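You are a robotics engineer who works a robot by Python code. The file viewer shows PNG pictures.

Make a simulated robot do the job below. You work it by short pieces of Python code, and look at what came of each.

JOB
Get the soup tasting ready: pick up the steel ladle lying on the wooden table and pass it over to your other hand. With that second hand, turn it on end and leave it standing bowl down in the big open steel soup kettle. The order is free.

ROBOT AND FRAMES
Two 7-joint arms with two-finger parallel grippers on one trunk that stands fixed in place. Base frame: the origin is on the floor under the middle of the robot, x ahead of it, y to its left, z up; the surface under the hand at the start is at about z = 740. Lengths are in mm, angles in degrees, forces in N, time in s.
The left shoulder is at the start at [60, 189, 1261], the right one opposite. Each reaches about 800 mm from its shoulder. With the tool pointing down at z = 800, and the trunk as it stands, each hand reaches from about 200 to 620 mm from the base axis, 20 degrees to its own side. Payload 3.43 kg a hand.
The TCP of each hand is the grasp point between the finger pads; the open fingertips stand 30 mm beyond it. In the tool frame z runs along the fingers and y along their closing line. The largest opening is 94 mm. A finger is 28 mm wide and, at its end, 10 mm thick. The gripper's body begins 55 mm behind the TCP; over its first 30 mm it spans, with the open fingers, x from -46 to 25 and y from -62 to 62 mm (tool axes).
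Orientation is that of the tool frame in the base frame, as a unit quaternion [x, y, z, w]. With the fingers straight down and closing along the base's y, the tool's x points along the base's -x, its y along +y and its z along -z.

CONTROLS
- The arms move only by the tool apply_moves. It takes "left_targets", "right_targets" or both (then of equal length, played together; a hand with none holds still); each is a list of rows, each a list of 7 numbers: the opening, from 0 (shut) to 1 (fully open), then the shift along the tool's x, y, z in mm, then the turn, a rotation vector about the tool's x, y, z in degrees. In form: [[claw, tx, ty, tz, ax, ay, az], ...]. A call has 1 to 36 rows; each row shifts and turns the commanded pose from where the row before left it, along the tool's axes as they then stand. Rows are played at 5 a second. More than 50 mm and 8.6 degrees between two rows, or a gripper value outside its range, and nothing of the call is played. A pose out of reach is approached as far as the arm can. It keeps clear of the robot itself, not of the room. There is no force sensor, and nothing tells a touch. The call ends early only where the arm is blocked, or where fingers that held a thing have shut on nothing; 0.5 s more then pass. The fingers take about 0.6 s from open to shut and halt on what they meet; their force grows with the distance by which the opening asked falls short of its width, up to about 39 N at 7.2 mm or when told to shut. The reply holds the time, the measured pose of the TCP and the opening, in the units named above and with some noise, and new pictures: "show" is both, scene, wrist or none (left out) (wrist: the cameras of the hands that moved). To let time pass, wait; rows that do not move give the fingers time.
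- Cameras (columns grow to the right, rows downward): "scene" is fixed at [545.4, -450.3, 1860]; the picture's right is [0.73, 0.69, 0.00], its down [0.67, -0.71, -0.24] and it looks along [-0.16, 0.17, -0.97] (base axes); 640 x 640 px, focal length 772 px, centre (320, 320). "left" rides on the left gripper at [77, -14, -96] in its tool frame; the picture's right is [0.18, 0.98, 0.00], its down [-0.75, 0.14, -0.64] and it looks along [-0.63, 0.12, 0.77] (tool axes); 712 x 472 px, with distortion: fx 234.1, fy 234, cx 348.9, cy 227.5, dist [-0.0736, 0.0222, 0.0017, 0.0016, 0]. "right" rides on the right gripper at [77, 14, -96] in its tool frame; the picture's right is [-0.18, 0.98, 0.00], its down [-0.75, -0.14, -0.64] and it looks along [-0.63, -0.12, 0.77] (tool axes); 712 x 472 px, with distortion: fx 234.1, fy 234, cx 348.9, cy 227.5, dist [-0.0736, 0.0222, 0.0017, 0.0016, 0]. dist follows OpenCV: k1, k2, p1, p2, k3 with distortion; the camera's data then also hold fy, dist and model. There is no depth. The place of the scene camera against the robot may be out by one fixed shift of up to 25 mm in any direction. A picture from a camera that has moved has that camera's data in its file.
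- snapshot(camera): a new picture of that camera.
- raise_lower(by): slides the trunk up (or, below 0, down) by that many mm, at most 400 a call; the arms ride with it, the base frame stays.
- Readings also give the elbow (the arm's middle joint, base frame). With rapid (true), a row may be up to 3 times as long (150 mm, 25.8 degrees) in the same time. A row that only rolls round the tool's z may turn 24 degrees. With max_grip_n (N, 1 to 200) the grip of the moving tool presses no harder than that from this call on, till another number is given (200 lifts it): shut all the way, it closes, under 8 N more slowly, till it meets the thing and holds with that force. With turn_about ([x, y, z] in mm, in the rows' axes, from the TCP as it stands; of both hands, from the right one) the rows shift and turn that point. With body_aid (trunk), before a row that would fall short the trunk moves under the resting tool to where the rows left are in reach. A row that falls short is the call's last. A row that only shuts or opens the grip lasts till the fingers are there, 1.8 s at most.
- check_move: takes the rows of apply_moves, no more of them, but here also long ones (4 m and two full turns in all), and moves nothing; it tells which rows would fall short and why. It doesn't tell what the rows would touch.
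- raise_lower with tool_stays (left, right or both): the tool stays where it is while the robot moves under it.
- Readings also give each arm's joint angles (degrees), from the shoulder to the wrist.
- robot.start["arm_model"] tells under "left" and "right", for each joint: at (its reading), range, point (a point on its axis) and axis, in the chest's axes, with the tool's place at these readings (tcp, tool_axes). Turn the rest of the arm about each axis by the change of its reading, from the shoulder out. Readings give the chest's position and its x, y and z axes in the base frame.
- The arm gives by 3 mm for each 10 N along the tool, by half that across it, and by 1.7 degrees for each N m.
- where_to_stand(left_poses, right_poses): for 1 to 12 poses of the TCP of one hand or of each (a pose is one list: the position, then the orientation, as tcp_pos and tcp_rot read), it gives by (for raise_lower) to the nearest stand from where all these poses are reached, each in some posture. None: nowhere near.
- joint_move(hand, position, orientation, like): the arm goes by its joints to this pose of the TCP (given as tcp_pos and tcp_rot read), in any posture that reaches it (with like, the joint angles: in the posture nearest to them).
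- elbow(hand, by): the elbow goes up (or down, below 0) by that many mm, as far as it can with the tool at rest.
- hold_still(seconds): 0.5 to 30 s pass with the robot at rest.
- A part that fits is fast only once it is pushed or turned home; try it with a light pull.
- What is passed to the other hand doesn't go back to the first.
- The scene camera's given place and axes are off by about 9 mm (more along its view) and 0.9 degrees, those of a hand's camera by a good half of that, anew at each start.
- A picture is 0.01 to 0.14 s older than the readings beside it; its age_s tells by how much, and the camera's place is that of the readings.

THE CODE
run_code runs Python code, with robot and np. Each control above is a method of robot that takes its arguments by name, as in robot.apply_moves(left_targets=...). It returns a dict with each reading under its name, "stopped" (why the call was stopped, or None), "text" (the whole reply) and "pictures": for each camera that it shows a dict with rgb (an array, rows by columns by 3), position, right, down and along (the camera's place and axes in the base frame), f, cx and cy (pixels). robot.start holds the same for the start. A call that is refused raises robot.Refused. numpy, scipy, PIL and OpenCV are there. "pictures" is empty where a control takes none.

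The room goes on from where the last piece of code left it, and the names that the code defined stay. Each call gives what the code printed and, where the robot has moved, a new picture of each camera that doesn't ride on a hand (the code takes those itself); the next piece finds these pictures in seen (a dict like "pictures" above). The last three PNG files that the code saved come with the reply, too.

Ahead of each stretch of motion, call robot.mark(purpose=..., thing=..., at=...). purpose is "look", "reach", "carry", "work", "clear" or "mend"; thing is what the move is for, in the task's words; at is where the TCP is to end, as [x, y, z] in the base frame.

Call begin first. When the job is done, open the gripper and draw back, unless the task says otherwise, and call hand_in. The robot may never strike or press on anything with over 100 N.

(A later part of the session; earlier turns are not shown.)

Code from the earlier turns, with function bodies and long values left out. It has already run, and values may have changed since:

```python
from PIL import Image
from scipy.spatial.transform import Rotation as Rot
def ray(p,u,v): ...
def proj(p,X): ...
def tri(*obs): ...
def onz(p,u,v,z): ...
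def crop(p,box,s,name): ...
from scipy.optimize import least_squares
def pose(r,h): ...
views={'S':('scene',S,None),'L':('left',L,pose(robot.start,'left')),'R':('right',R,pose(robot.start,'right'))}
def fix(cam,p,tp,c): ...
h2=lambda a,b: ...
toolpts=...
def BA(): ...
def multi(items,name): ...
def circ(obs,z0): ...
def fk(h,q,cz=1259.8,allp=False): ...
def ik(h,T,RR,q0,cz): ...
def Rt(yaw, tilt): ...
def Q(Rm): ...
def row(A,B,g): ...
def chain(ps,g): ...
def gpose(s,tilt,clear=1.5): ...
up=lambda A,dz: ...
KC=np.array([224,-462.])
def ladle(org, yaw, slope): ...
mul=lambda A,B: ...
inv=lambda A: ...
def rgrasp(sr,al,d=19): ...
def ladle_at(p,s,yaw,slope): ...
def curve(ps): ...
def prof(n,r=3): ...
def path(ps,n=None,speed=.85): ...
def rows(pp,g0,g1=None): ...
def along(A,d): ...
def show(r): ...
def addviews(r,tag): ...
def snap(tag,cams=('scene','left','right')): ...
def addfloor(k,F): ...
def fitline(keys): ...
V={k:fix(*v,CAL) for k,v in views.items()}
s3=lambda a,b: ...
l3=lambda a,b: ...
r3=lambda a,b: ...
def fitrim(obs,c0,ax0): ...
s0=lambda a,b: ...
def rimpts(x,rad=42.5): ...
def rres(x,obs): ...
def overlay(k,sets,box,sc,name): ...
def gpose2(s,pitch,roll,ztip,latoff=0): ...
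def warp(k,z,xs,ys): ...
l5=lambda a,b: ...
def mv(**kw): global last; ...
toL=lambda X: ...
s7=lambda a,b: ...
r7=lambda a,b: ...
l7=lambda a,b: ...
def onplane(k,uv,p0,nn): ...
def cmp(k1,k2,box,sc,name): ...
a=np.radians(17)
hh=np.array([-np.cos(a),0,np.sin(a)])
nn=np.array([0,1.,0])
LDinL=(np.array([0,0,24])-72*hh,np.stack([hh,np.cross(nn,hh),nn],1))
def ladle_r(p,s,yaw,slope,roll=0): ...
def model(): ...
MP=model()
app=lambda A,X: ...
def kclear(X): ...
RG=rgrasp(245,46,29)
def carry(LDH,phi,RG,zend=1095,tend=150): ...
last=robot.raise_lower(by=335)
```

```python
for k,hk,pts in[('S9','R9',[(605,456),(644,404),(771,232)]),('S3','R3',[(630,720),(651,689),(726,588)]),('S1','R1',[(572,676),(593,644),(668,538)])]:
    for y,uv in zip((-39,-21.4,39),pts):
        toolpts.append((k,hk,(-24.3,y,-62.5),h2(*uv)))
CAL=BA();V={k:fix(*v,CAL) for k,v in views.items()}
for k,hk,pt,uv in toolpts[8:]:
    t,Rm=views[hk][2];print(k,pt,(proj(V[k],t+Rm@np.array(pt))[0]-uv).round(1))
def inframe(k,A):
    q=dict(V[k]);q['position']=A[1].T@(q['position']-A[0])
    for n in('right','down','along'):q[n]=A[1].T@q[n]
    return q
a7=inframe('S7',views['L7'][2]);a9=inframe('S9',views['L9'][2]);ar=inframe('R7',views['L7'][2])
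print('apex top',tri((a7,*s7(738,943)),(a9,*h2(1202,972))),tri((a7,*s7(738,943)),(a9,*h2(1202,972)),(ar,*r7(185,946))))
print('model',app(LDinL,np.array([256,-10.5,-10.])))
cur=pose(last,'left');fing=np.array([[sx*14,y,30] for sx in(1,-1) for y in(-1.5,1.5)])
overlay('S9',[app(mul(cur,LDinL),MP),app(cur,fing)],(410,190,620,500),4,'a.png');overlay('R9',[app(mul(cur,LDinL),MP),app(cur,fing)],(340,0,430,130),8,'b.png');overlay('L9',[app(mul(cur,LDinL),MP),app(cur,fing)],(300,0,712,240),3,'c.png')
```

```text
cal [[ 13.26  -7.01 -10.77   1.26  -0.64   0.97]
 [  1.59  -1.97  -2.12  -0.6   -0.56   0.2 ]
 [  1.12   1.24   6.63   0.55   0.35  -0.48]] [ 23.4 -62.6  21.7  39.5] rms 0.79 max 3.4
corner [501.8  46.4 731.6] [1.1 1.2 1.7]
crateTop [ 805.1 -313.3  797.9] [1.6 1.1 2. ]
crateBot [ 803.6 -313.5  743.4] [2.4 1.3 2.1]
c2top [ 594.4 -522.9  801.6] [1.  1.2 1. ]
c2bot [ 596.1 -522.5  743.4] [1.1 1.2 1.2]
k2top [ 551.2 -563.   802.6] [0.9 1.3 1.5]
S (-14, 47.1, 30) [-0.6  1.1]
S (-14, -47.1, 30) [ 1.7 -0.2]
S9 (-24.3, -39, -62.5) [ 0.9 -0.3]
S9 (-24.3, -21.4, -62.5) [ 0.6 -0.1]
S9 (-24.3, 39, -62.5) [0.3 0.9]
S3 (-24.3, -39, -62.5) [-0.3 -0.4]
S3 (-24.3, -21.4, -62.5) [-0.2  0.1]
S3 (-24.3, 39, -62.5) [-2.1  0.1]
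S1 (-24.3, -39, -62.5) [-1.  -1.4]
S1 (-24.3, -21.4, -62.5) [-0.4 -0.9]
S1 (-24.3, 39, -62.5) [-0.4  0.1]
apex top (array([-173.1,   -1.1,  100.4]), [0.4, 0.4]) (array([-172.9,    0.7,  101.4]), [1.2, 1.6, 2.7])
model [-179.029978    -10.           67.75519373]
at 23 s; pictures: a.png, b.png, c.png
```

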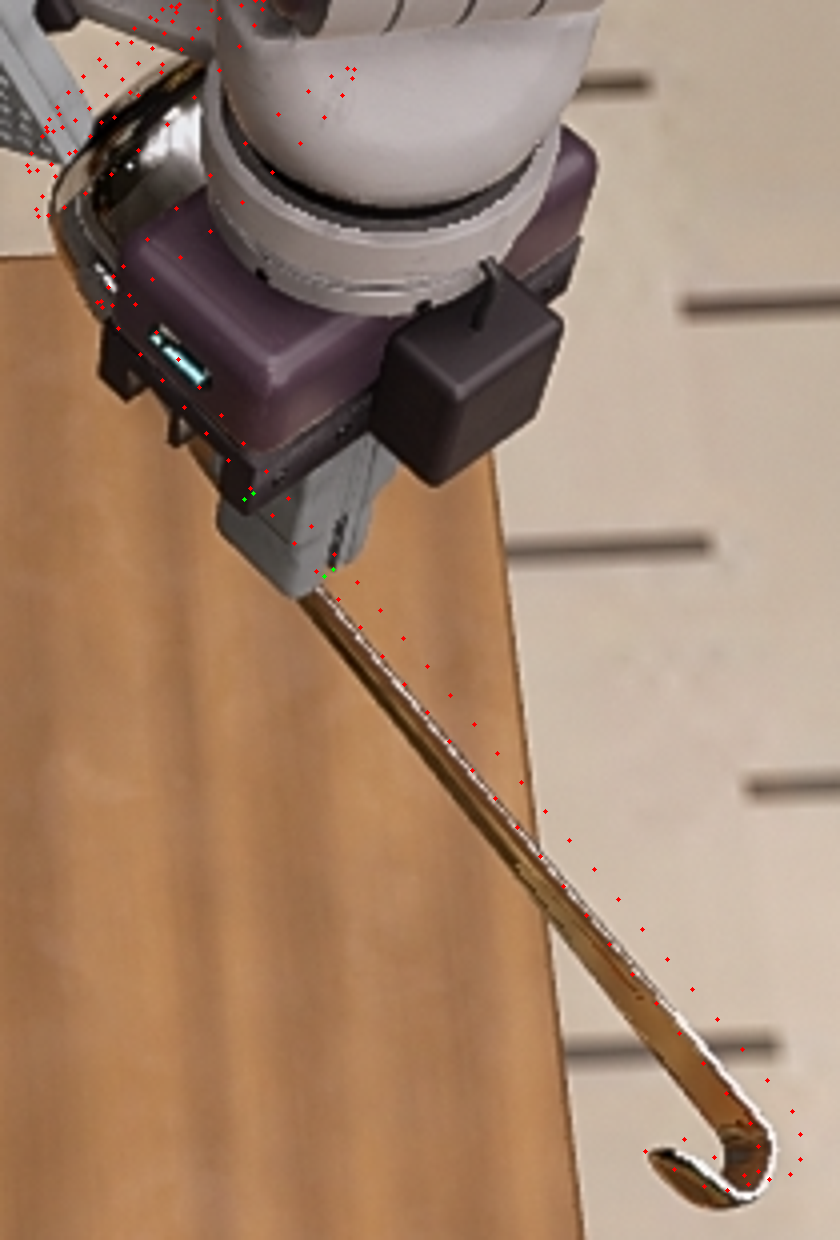

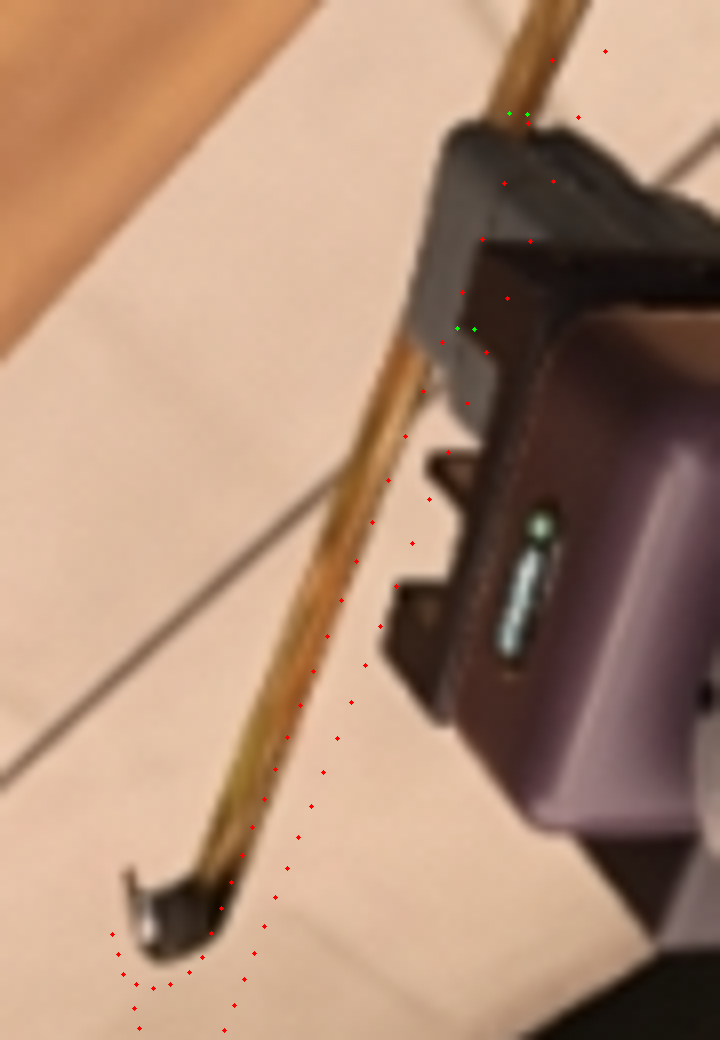

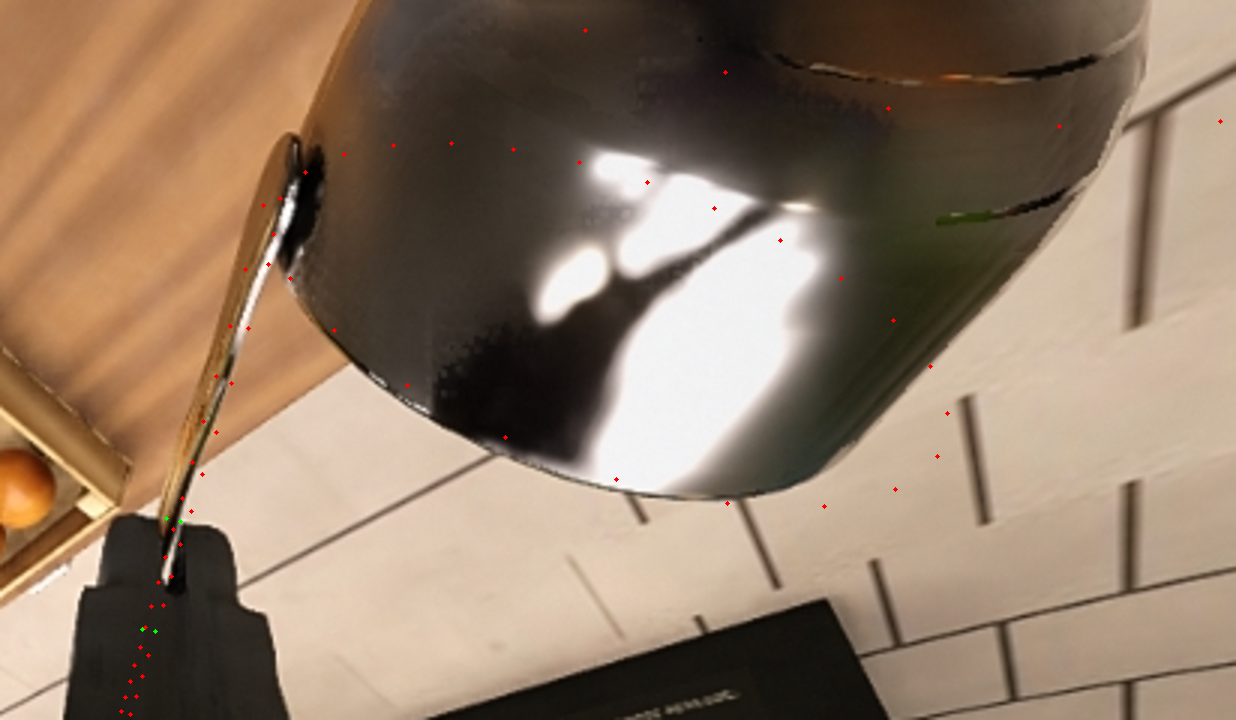

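```python
a=np.radians(19.5);hh=np.array([-np.cos(a),0,np.sin(a)])
LDinL=(np.array([0,0,25])-70*hh,np.stack([hh,np.cross(nn,hh),nn],1)@Rot.from_euler('x',-7,degrees=True).as_matrix())
RG=rgrasp(245,53,29);cz=1386;SH=np.array([62,188.])
LDH=ladle_r([445,-135,1125],245,-100,5,16)
LH=mul(LDH,inv(LDinL));cur=pose(last,'left');curR=pose(last,'right')
def par(A):
    w=A[0]-205*A[1][:,2];d=w[:2]-SH;e=Rot.from_matrix(A[1]).as_euler('ZYZ',degrees=True)
    return np.r_[np.degrees(np.arctan2(d[1],d[0])),np.linalg.norm(d),w[2],e]
def unpar(p):
    Rm=Rot.from_euler('ZYZ',p[3:],degrees=True).as_matrix();w=np.r_[SH+p[1]*np.array([np.cos(np.radians(p[0])),np.sin(np.radians(p[0]))]),p[2]];return w+205*Rm[:,2],Rm
p0,p1=par(cur),par(LH);print(p0.round(),p1.round())
n=27;pl=[]
for t in prof(n):
    w=np.full(6,t);w[5]=t+.55*t*(1-t);w[4]=t-.6*t*(1-t);w[2]=t-.8*t*(1-t);pl.append(unpar(p0+(p1-p0)*w))
RPRE=along(mul(LDH,RG),-85);pr=path([curR,RPRE],n)
q=np.array(last['left_joint angles']);q2=np.array(last['right_joint angles'])
for A,B in list(zip(pl,pr))[::3]:
    q,e=ik('left',*A,q,cz);q2,e2=ik('right',*B,q2,cz);D=mul(A,LDinL)
    print(A[0].round(),q.round(),round(e,1),'slope',np.degrees(np.arcsin(D[1][2,0])).round(),'gap',np.linalg.norm(app(D,MP)-along(B,30)[0],axis=1).min().round(),q2.round(),round(e2,1))
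lr=rows(pl,0);rr=rows(pr,.6,.55)
print(robot.check_move(left_targets=lr+[[0]*7],right_targets=rr+[row(RPRE,mul(LDH,RG),.55)])['text'])
ks=carry(LDH,-108,RG)
print(robot.check_move(left_targets=chain(pl[::3],0)+[[0]*7]*6,right_targets=chain(pr[::3]+ks,.55))['text'])
for A in path(ks)[::2]:
    q2,e=ik('right',*A,q2,cz);c=kclear(app(mul(A,inv(RG)),MP));print('  ',A[0].round(),q2.round(),round(e,1),c[:74].min().round(),c[74:].min().round())
```

```text
[ -41.  555. 1351.  -37.  162.  -27.] [  -9.  219. 1137.  -30.   97.   82.]
[ 531. -214. 1155.] [-41.  65.  11.  45.  -2.  42.  32.] 0.0 slope -4.0 gap 255.0 [ 27.  -8.  27. 102.  35.  35. -59.] 0.0
[ 532. -186. 1154.] [-39.  57.  16.  54.  -1.  33.  18.] 0.0 slope -1.0 gap 261.0 [ 27.  -7.  29. 101.  38.  37. -66.] 0.0
[ 532. -142. 1149.] [-35.  48.  24.  64.   2.  19.  -6.] 0.0 slope 5.0 gap 252.0 [ 27.  -4.  31.  99.  42.  40. -77.] 0.0
[ 530. -102. 1142.] [-31.  36.  42.  64.  14.   9. -38.] 0.1 slope 9.0 gap 216.0 [ 26.  -1.  34.  97.  43.  44. -85.] 0.0
[ 526.  -67. 1135.] [-27.  37.  35.  82. -23. -11. -19.] 0.1 slope 11.0 gap 175.0 [ 25.   3.  35.  94.  44.  47. -92.] 0.0
[ 519.  -36. 1127.] [-23.  33.  44.  84. -16. -27. -42.] 0.0 slope 11.0 gap 141.0 [ 23.   8.  36.  91.  43.  50. -98.] 0.0
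[ 509.   -9. 1121.] [-19.  32.  52.  86. -15. -45. -57.] 0.0 slope 10.0 gap 109.0 [  21.   14.   37.   88.   42.   53. -103.] 0.0
[ 493.   15. 1116.] [-16.  33.  60.  85. -16. -63. -70.] 0.0 slope 8.0 gap 82.0 [  19.   23.   31.   88.   40.   55. -108.] 0.0
[ 470.   37. 1114.] [-12.  38.  68.  81. -19. -83. -81.] 0.0 slope 6.0 gap 62.0 [  16.   43.    3.  101.   39.   55. -115.] 0.1
[ 454.   49. 1113.] [-10.  42.  72.  78. -21. -94. -86.] 0.0 slope 5.0 gap 55.0 [  14.   54.  -12.  107.   39.   55. -117.] 3.1
left hand would fall short: row 15, 16, 17, 18, 19, 20, 21, 22, 23, 24, 25, 26, 27, 28 (row 15: joint 3, 7 at its end (1 is at the shoulder); short by 3.0 mm and 1.0 degrees; another posture of the arm reaches the last pose; with body_aid the robot looks for a place from which the rows are in reach)
right hand would fall short: row 26, 27 (row 26: joint 6 at its end (1 is at the shoulder); short by 5.0 mm and 2.0 degrees; the last pose is in reach with the trunk moved by -350.0 mm; with body_aid the robot looks for a place from which the rows are in reach)
left hand would fall short: row 5, 6, 7, 8, 9, 10, 11, 12, 13, 14, 15 (row 5: joint 3 at its end (1 is at the shoulder); short by 14.0 mm and 7.0 degrees; another posture of the arm reaches the last pose; with body_aid the robot looks for a place from which the rows are in reach)
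right hand would fall short: row 9 (row 9: joint 6 at its end (1 is at the shoulder); short by 8.0 mm and 3.0 degrees; another posture of the arm reaches the last pose; with body_aid the robot looks for a place from which the rows are in reach)
   [ 445. -136. 1126.] [   9.   60.   -8.  107.   48.   46. -124.] 0.0 224.0 461.0
   [ 421. -155. 1133.] [  11.   56.   -7.  114.   49.   42. -129.] 0.0 199.0 433.0
   [ 366. -201. 1152.] [  18.   45.   -4.  127.   50.   33. -140.] 0.0 151.0 370.0
   [ 316. -252. 1176.] [  29.   36.   -3.  137.   46.   27. -148.] 0.0 124.0 304.0
   [ 279. -308. 1205.] [  41.   29.   -5.  141.   33.   28. -146.] 0.0 135.0 241.0
   [ 253. -371. 1236.] [  52.   26.   -8.  139.   19.   33. -141.] 0.0 147.0 179.0
   [ 230. -443. 1259.] [  60.   27.  -11.  132.    8.   38. -139.] 0.0 113.0 114.0
   [ 204. -523. 1266.] [  66.   31.  -13.  124.   -3.   36. -136.] 0.0 73.0 49.0
   [ 185. -581. 1247.] [  68.   35.  -12.  122.  -24.   25. -119.] 0.0 124.0 46.0
   [ 180. -598. 1196.] [ 65.  18.  36. 100. -75.  20. -66.] 0.1 70.0 104.0
   [ 178. -603. 1128.] [  62.   16.   64.   79. -105.   27.  -35.] 0.0 25.0 65.0
   [ 178. -604. 1096.] [  62.   20.   70.   72. -112.   30.  -27.] 0.0 13.0 50.0
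at 23 s; pictures: scene
```

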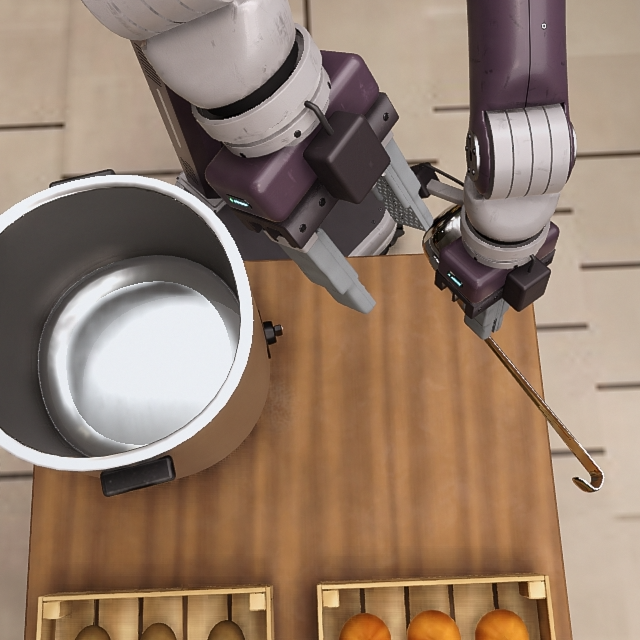

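```python
cp=np.array(last['chest position']);ca=np.array(last['chest axes']);SH=(cp+ca.T@np.array([58.5,189,0]))[:2];print(SH)
def plan(hp,yaw,roll,n=28,t0=.55):
    LDH=ladle_r(hp,245,yaw,6,roll);LH=mul(LDH,inv(LDinL));p0,p1=par(cur),par(LH);pl=[]
    for t in prof(n):
        w=np.full(6,t);w[5]=t+.55*t*(1-t);w[4]=t-.6*t*(1-t);w[2]=t-.8*t*(1-t);p=p0+(p1-p0)*w
        p[3]=p[0]+(p0[3]-p0[0])*max(0,1-t/.2)+(p1[3]-p1[0])*max(0,(t-t0)/(1-t0));pl.append(unpar(p))
    RH=mul(LDH,RG);RPRE=(RH[0]+LDH[1]@np.array([62,0,35]),RH[1]);pr=path([curR,RPRE],n)
    return LDH,LH,RH,RPRE,pl,pr,p1
for hp,yaw,roll in[([440,-130,1085],-100,16),([470,-150,1080],-92,16),([450,-150,1085],-100,22),([440,-150,1100],-100,22)]:
    LDH,LH,RH,RPRE,pl,pr,p1=plan(hp,yaw,roll);print(hp,yaw,roll,p1.round())
    print(robot.check_move(left_targets=chain(pl,0)+[[0]*7],right_targets=chain(pr+[RH],.55))['text'])
```

```text
[ 61.  186.1]
[440, -130, 1085] -100 16 [  -8.  214. 1092.  -30.   96.   81.]
every row is in reach
[470, -150, 1080] -92 16 [ -20.  217. 1087.  -22.   96.   81.]
right hand would fall short: row 25, 26, 27, 28 (row 25: joint 6 at its end (1 is at the shoulder); short by 7.0 mm and 2.0 degrees; the last pose is in reach with the trunk moved by -400.0 mm; with body_aid the robot looks for a place from which the rows are in reach)
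[450, -150, 1085] -100 22 [ -12.  232. 1114.  -31.  102.   79.]
right hand would fall short: row 25, 26, 27, 28 (row 25: joint 6 at its end (1 is at the shoulder); short by 4.0 mm and 1.0 degrees; the last pose is in reach with the trunk moved by -400.0 mm; with body_aid the robot looks for a place from which the rows are in reach)
[440, -150, 1100] -100 22 [ -12.  222. 1129.  -31.  102.   79.]
right hand would fall short: row 26, 27, 28 (row 26: joint 6 at its end (1 is at the shoulder); short by 9.0 mm and 3.0 degrees; the last pose is in reach with the trunk moved by -400.0 mm; with body_aid the robot looks for a place from which the rows are in reach)
at 23 s; pictures: scene
```

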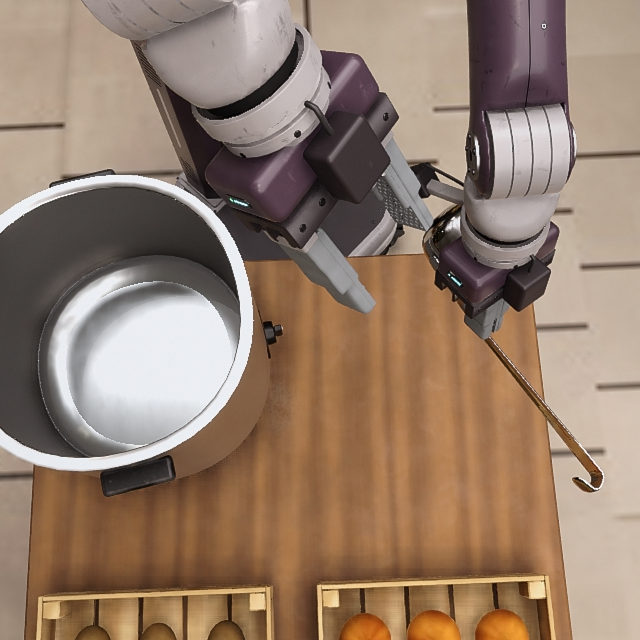

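```python
def retreat(LH):
    A=along(LH,-26)
    w=A[0]-205*A[1][:,2]+[10,45,0];ax=np.cross([0,0,1],A[1][:,2]);ax/=np.linalg.norm(ax)
    Rm=(Rot.from_euler('z',14,degrees=True)*Rot.from_rotvec(ax*22,degrees=True)).as_matrix()@A[1]
    return [LH,A,(w+205*Rm[:,2],Rm)]
for hp,yaw,roll in[([440,-125,1080],-102,13),([440,-130,1085],-100,16)][::-1]:
    LDH,LH,RH,RPRE,pl,pr,p1=plan(hp,yaw,roll);print(hp,yaw,roll,p1.round())
    print(robot.check_move(left_targets=rows(pl,0)+chain([LH]+retreat(LH),0)+[[0]*7]*5,right_targets=chain(pr+carry(LDH,-108,RG),.55))['text'])
q=np.array(last['left_joint angles']);q2=np.array(last['right_joint angles'])
for A,B in list(zip(pl,pr))[::2]:
    q,e=ik('left',*A,q,cz);q2,e2=ik('right',*B,q2,cz);D=mul(A,LDinL)
    print(A[0].round(),q.round(),'slope',np.degrees(np.arcsin(D[1][2,0])).round(),'gap',np.linalg.norm(app(D,MP)-along(B,30)[0],axis=1).min().round(),q2.round(),kclear(app(B,np.array([[88,14,-108.]]))).round())
```

```text
[440, -130, 1085] -100 16 [  -8.  214. 1092.  -30.   96.   81.]
Traceback (most recent call last):
  File "code33", line 9, in <module>
    print(robot.check_move(left_targets=rows(pl,0)+chain([LH]+retreat(LH),0)+[[0]*7]*5,right_targets=chain(pr+carry(LDH,-108,RG),.55))['text'])
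          ~~~~~~~~~~~~~~~~^^^^^^^^^^^^^^^^^^^^^^^^^^^^^^^^^^^^^^^^^^^^^^^^^^^^^^^^^^^^^^^^^^^^^^^^^^^^^^^^^^^^^^^^^^^^^^^^^^^^^^^^^^^^
Refused: give rows for one hand, or as many for the one as for the other
at 23 s; pictures: none, as the robot has not moved
```

```python
for hp,yaw,roll in[([440,-125,1080],-102,13),([440,-130,1085],-100,16)][::-1]:
    LDH,LH,RH,RPRE,pl,pr,p1=plan(hp,yaw,roll);print(hp,yaw,roll,p1.round())
    print(robot.check_move(left_targets=rows(pl,0)+chain([LH]+retreat(LH),0)+[[0]*7]*3,right_targets=chain(pr+carry(LDH,-108,RG),.55))['text'])
q=np.array(last['left_joint angles']);q2=np.array(last['right_joint angles'])
for A,B in list(zip(pl,pr))[::2]:
    q,e=ik('left',*A,q,cz);q2,e2=ik('right',*B,q2,cz);D=mul(A,LDinL)
    print(A[0].round(),q.round(),'slope',np.degrees(np.arcsin(D[1][2,0])).round(),'gap',np.linalg.norm(app(D,MP)-along(B,30)[0],axis=1).min().round(),q2.round(),kclear(app(B,np.array([[88,14,-108.]]))).round())
```

```text
[440, -130, 1085] -100 16 [  -8.  214. 1092.  -30.   96.   81.]
every row is in reach
[440, -125, 1080] -102 13 [  -5.  221. 1076.  -32.   94.   82.]
every row is in reach
[ 531. -214. 1155.] [-41.  65.  11.  45.  -2.  42.  32.] slope -4.0 gap 255.0 [ 27.  -8.  27. 102.  35.  35. -59.] [403.]
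[ 532. -200. 1154.] [-40.  61.  13.  49.  -1.  38.  26.] slope -2.0 gap 256.0 [ 27.  -8.  28. 102.  37.  35. -63.] [395.]
[ 536. -168. 1151.] [-37.  55.  19.  57.  -1.  29.  13.] slope 1.0 gap 261.0 [ 27.  -7.  31. 101.  41.  36. -71.] [375.]
[ 539. -137. 1146.] [-34.  49.  23.  64.  -1.  20.  -1.] slope 5.0 gap 255.0 [ 27.  -6.  34. 100.  44.  37. -79.] [355.]
[ 541. -106. 1139.] [-32.  45.  28.  69.  -1.  10. -12.] slope 8.0 gap 245.0 [ 26.  -4.  36.  99.  46.  39. -86.] [334.]
[ 543.  -75. 1132.] [-29.  41.  34.  72.  -7.   1. -17.] slope 10.0 gap 225.0 [ 26.  -1.  39.  98.  48.  40. -92.] [313.]
[ 544.  -46. 1124.] [-26.  38.  38.  76.   1.  -9. -34.] slope 11.0 gap 207.0 [ 25.   1.  41.  96.  49.  41. -98.] [292.]
[ 544.  -17. 1115.] [-23.  37.  43.  79.   1. -20. -43.] slope 12.0 gap 193.0 [  24.    5.   42.   94.   49.   42. -103.] [271.]
[ 541.    6. 1106.] [-20.  36.  47.  81.  -2. -32. -50.] slope 12.0 gap 177.0 [  23.    8.   44.   92.   49.   43. -107.] [249.]
[ 533.   21. 1098.] [-18.  37.  52.  81.  -7. -44. -57.] slope 12.0 gap 148.0 [  22.   12.   45.   89.   48.   44. -111.] [228.]
[ 521.   32. 1089.] [-15.  39.  56.  80. -11. -56. -64.] slope 10.0 gap 119.0 [  21.   16.   46.   86.   47.   45. -114.] [207.]
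[ 506.   42. 1081.] [-12.  43.  61.  77. -15. -69. -71.] slope 9.0 gap 91.0 [  19.   21.   46.   83.   46.   47. -117.] [187.]
[ 487.   50. 1074.] [ -9.  48.  65.  73. -20. -81. -78.] slope 7.0 gap 64.0 [  18.   26.   46.   80.   44.   48. -120.] [167.]
[ 466.   56. 1066.] [ -7.  54.  68.  68. -24. -92. -85.] slope 6.0 gap 44.0 [  16.   31.   45.   76.   43.   49. -122.] [151.]
[ 455.   58. 1063.] [ -6.  58.  69.  65. -27. -97. -87.] slope 6.0 gap 40.0 [  15.   33.   45.   75.   42.   49. -122.] [145.]
at 23 s; pictures: scene
```

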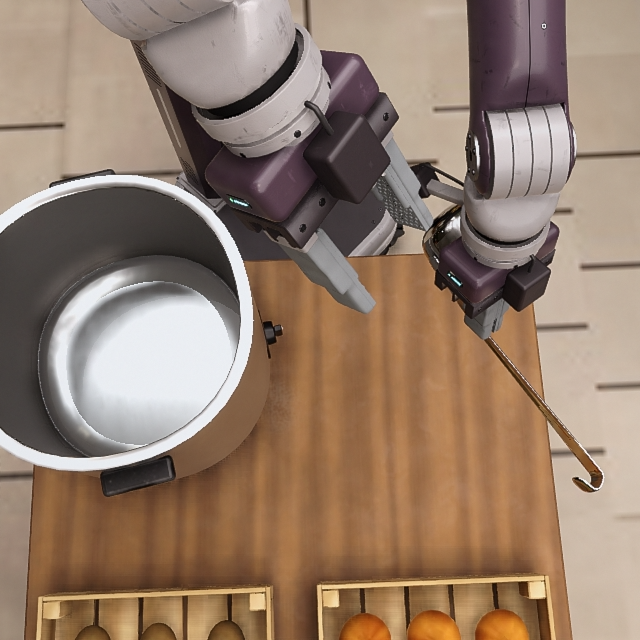

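```python
robot.mark(purpose='carry',thing='steel ladle',at=[float(v) for v in LH[0].round()])
r=mv(left_targets=rows(pl,0),right_targets=rows(pr,.6,.55));print(LH[0],RPRE[0]);rs=snap('10')
```

```text
stopped None
time_s 28.9
left_tcp_pos [454.7, 58.3, 1063.6]
left_tcp_rot [0.613, 0.395, 0.292, 0.62]
left_gripper_width 2.9
left_joint angles [-5.5, 60.4, 63.8, 69.3, -26.7, -98.6, -88.5]
left_elbow [308.9, 165.6, 1348.1]
right_tcp_pos [434.8, -184.2, 1121.6]
right_tcp_rot [-0.57, 0.771, 0.245, 0.143]
right_gripper_width 52.8
right_joint angles [15.5, 33.6, 42.8, 77.7, 42.6, 48.1, -123.7]
right_elbow [301.6, -259.2, 1522.8]
left joints allow a turn about the tool's z of [80.0, -260.0]
right joints allow a turn about the tool's z of [300.0, -50.0]
trunk travel left (down, up) [-959.0, 31.0]
chest position [2.9, 0.6, 1386.4]
[ 455.03952934   58.48087811 1063.28503831] [ 435.69067713 -184.00627608 1121.2337079 ]
at 29 s; pictures: scene, scene.png, left.png, right.png
```

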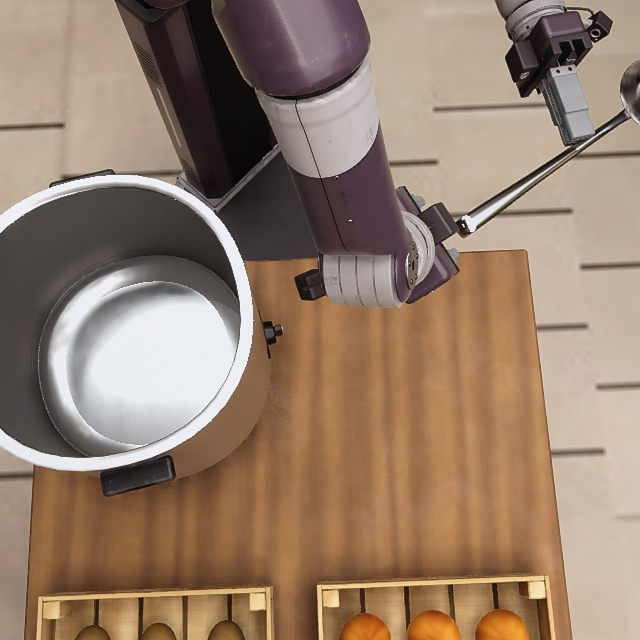

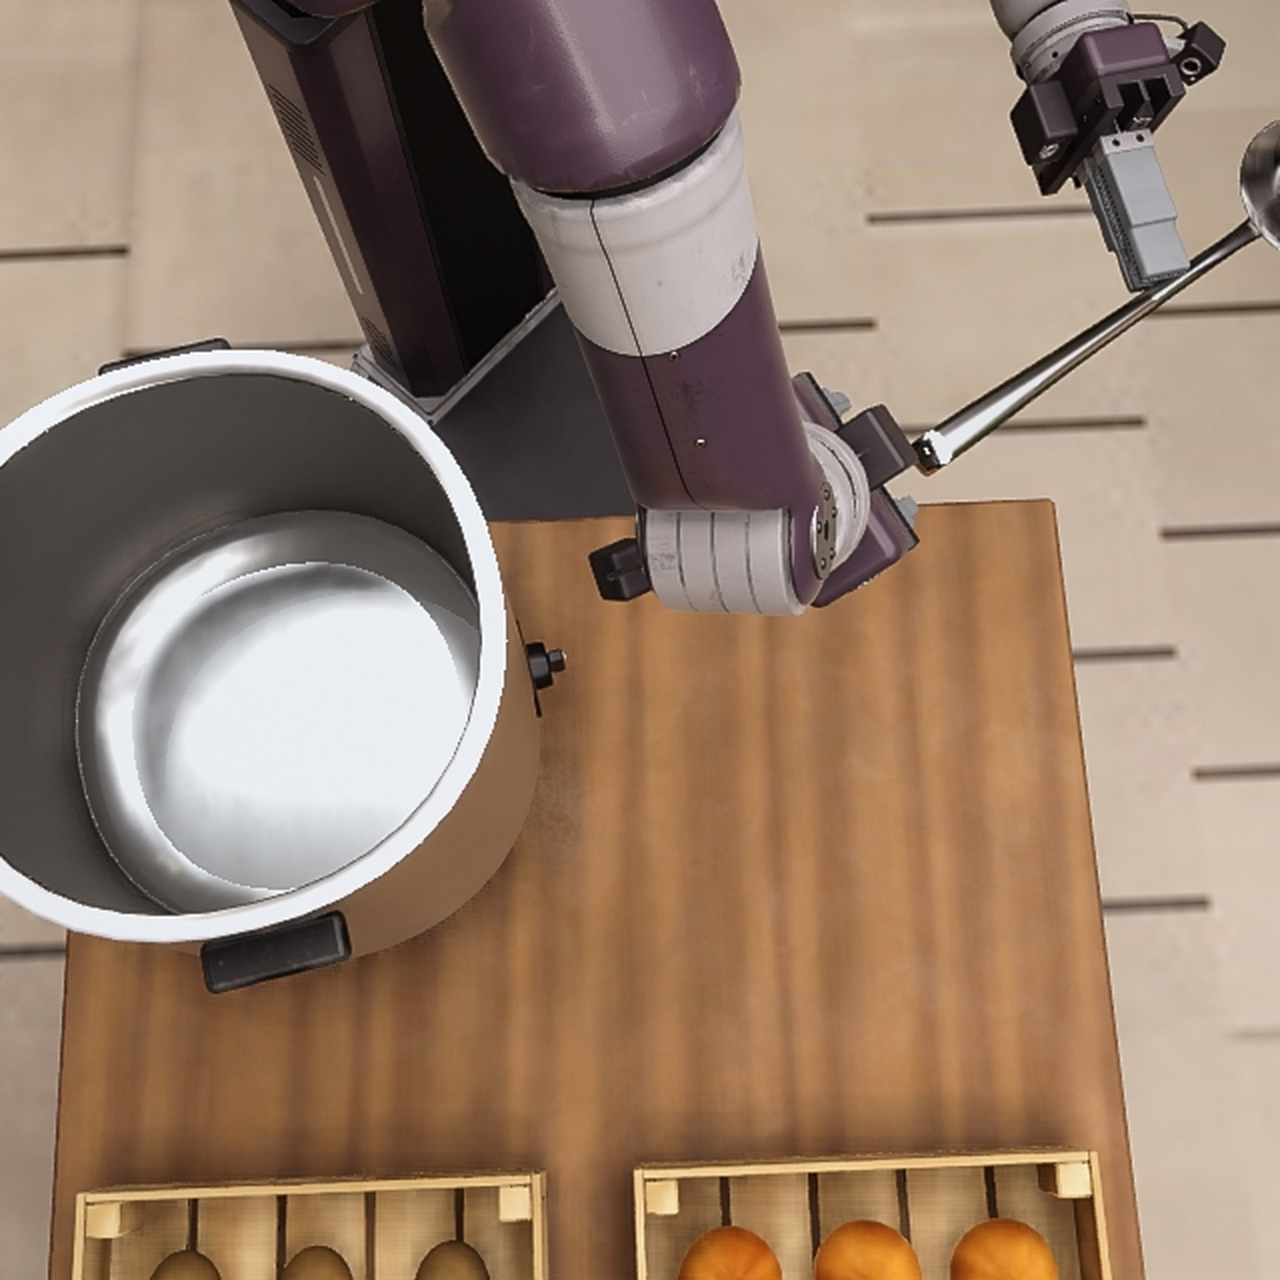

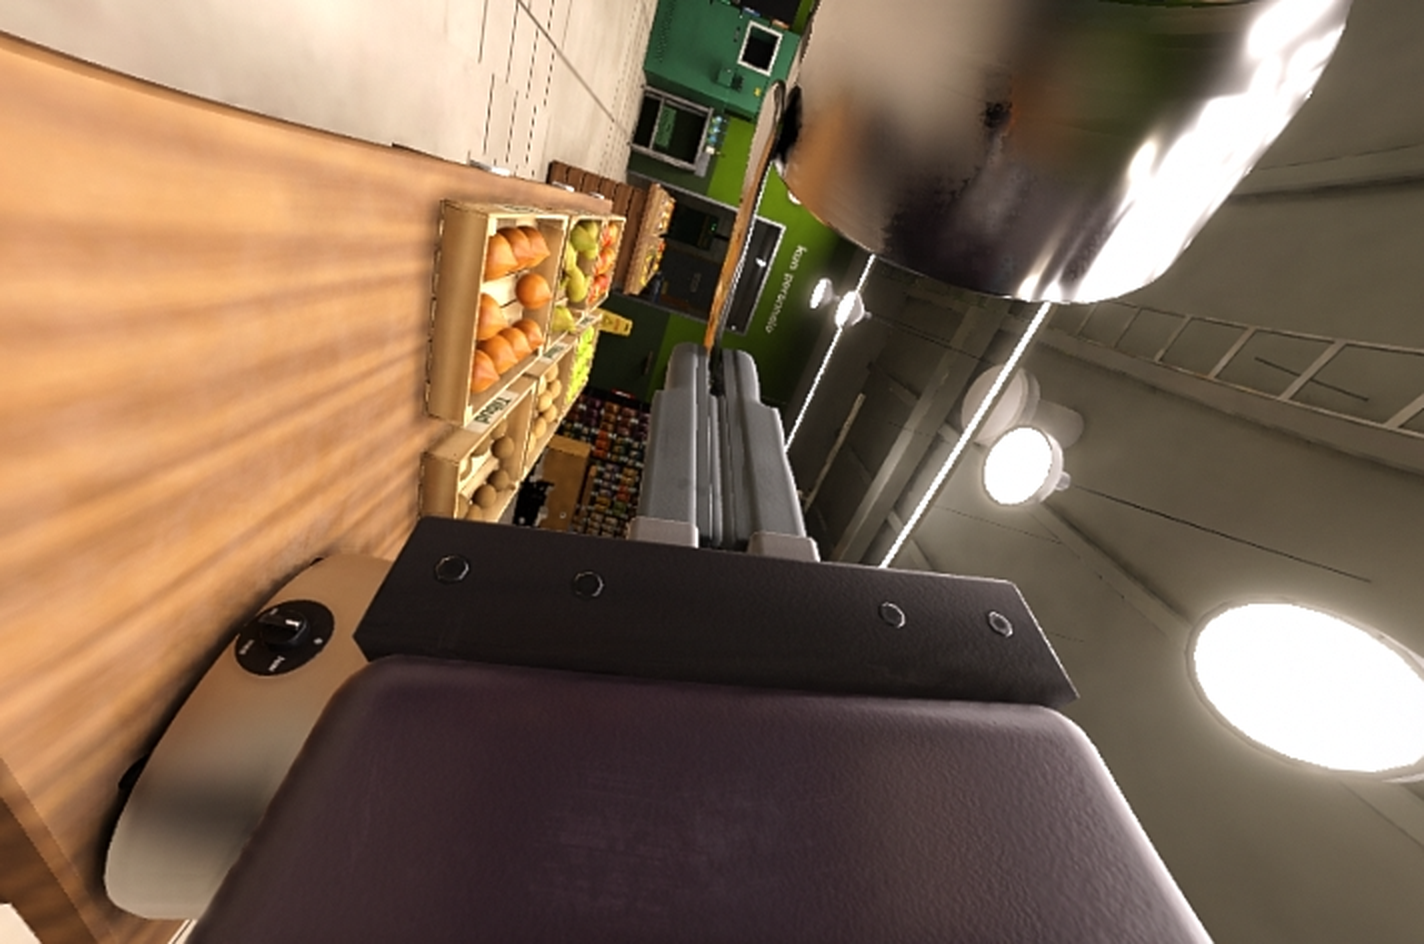

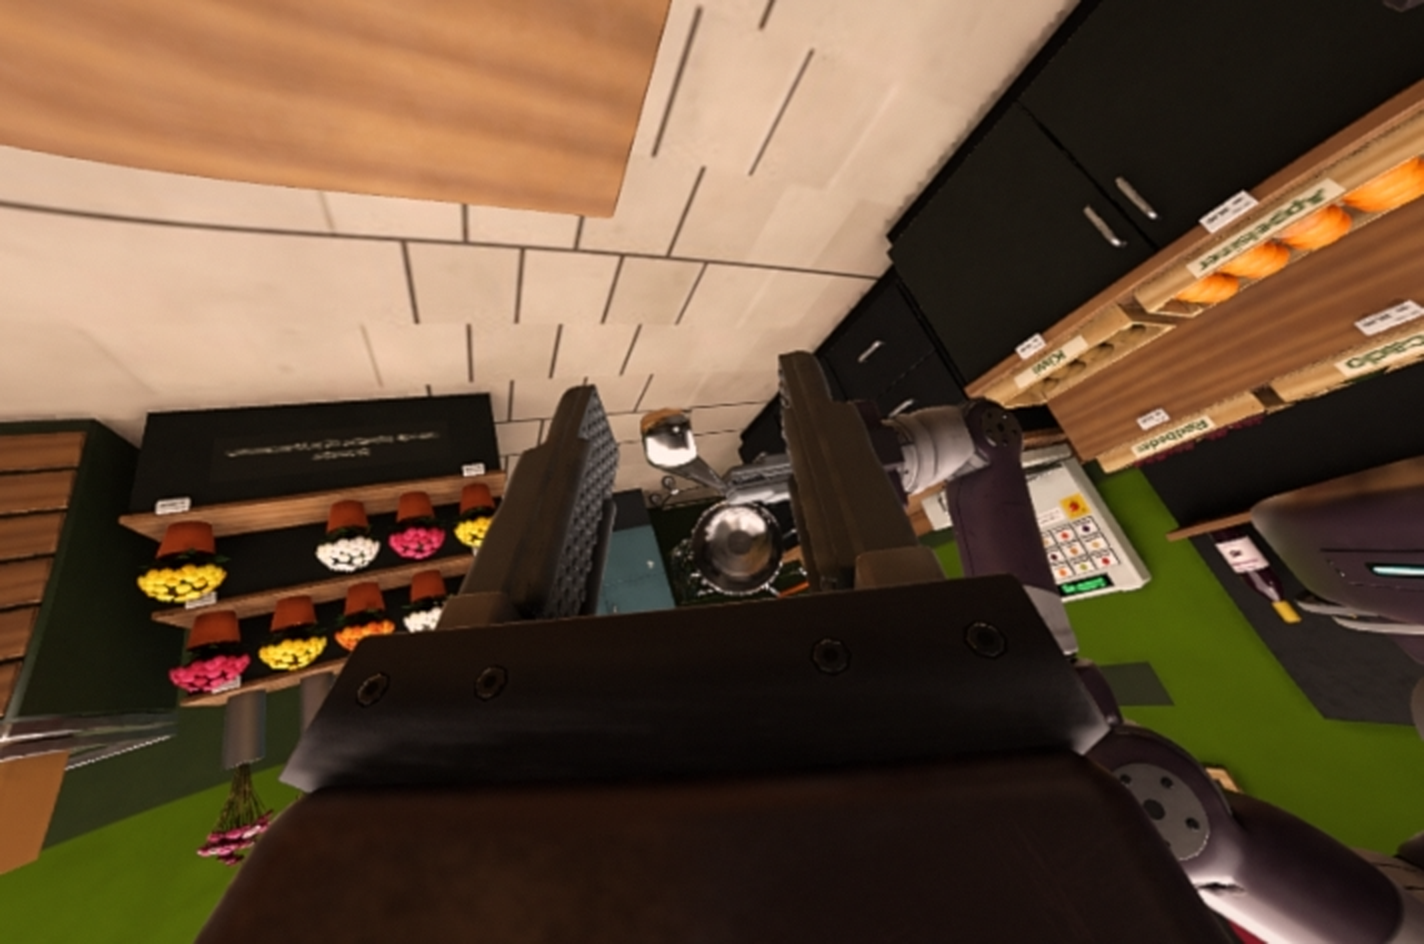

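```python
crop(V['S10'],(440,50,640,250),6,'a.png');crop(V['R10'],(305,190,405,310),10,'b.png')
print(robot.snapshot(camera='scene')['text'])
```

```text
taken
at 29 s; pictures: a.png, b.png
```

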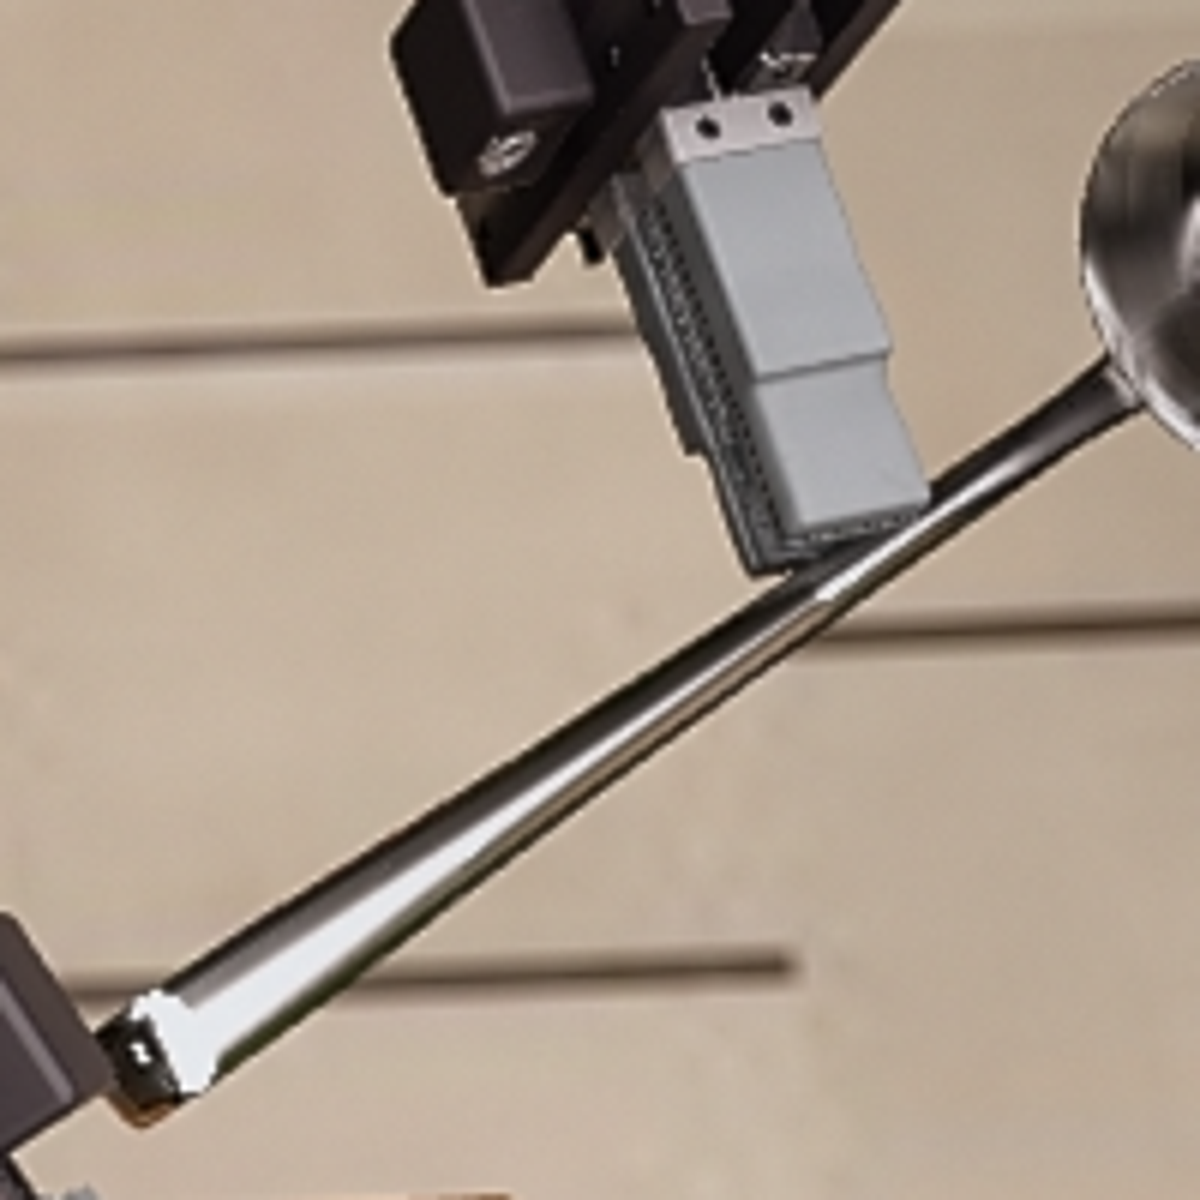

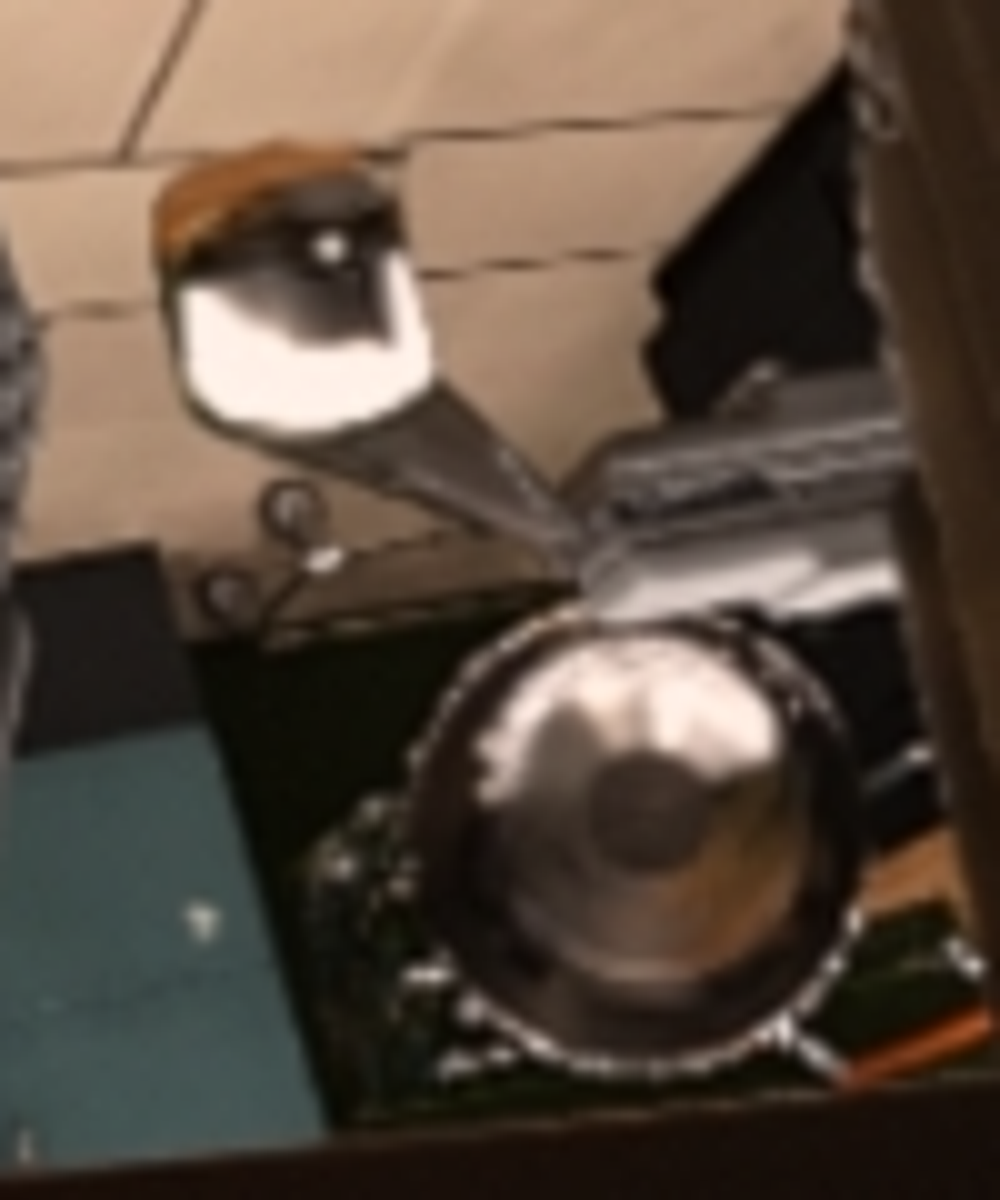

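```python
s10=lambda a,b:(440+a/6,50+b/6);r10=lambda a,b:(305+a/10,190+b/10)
ap,e=tri((V['S10'],*s10(127,1072)),(V['R10'],*r10(292,280)));print('apex',ap,e)
ju,e=tri((V['S10'],*s10(1122,382)),(V['R10'],*r10(597,605)));print('junction',ju,e,np.linalg.norm(ap-ju))
sh,e=tri((V['S10'],*s10(205,1025)),(V['R10'],*r10(322,425)));print('shoulder',sh,e)
o10={'R10':[r10(*p) for p in[(410,800),(450,690),(540,618),(760,625),(850,760),(858,920),(780,1030),(650,1075),(520,1035),(440,965)]],
'S10':[s10(*p) for p in[(1195,58),(1130,105),(1090,180),(1081,250),(1100,330),(1150,405),(1195,445)]]}
s=least_squares(rres,np.r_[app(LDH,np.array([-4,0,43.])),np.radians([-102,10])],args=(o10,),x_scale=[1,1,1,.02,.02]);print(s.x[:3].round(1),np.degrees(s.x[3:]).round(1),np.round(s.fun,1));bc=s.x[:3]
src=np.array([[256,0,-10],[0,0,0],[243,0,2],[-3.7,0,42.8]]);dst=np.array([ap,ju,sh,bc])
Rr,_=Rot.align_vectors(dst-dst.mean(0),src-src.mean(0));Rm=Rr.as_matrix();LD=((ap+sh)/2-Rm@src[[0,2]].mean(0),Rm)
print(app(inv(LD),dst).round(1));D=mul(inv(LDH),LD);print('vs plan',(app(D,np.array([245,0,0.]))-[245,0,0]).round(1),Rot.from_matrix(D[1]).as_rotvec(degrees=True).round(1))
cur=pose(last,'left');curR=pose(last,'right');fr=np.array([[sx*14,y,30] for sx in(1,-1) for y in(-26.4,26.4)])
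overlay('S10',[app(LD,MP),app(cur,fing),app(curR,fr)],(400,50,640,270),5,'a.png');overlay('R10',[app(LD,MP),app(cur,fing),app(curR,fr)],(285,165,410,310),8,'b.png')
```

```text
apex [ 453.6 -140.3 1087.5] [1.2, 1.2]
junction [ 499.8  108.1 1053.6] [0.3, 0.3] 254.92392983005735
shoulder [ 459.1 -127.3 1094.1] [1.0, 1.0]
[ 511.2  120.  1092.4] [-97.9  15.8] [-1.1 -0.5 -0.1  1.4 -0.2  0.5  0.7  0.4 -0.5 -0.2 -1.1 -0.7 -0.4  0.1  0.2  0.   0.3]
[[255.7  -0.5  -8.7]
 [  1.    0.1   1. ]
 [243.3   0.5   0.7]
 [ -6.   -0.2  42.6]]
vs plan [ 1.5 15.  17.6] [ 0.2 -4.1  1.2]
at 29 s; pictures: a.png, b.png
```

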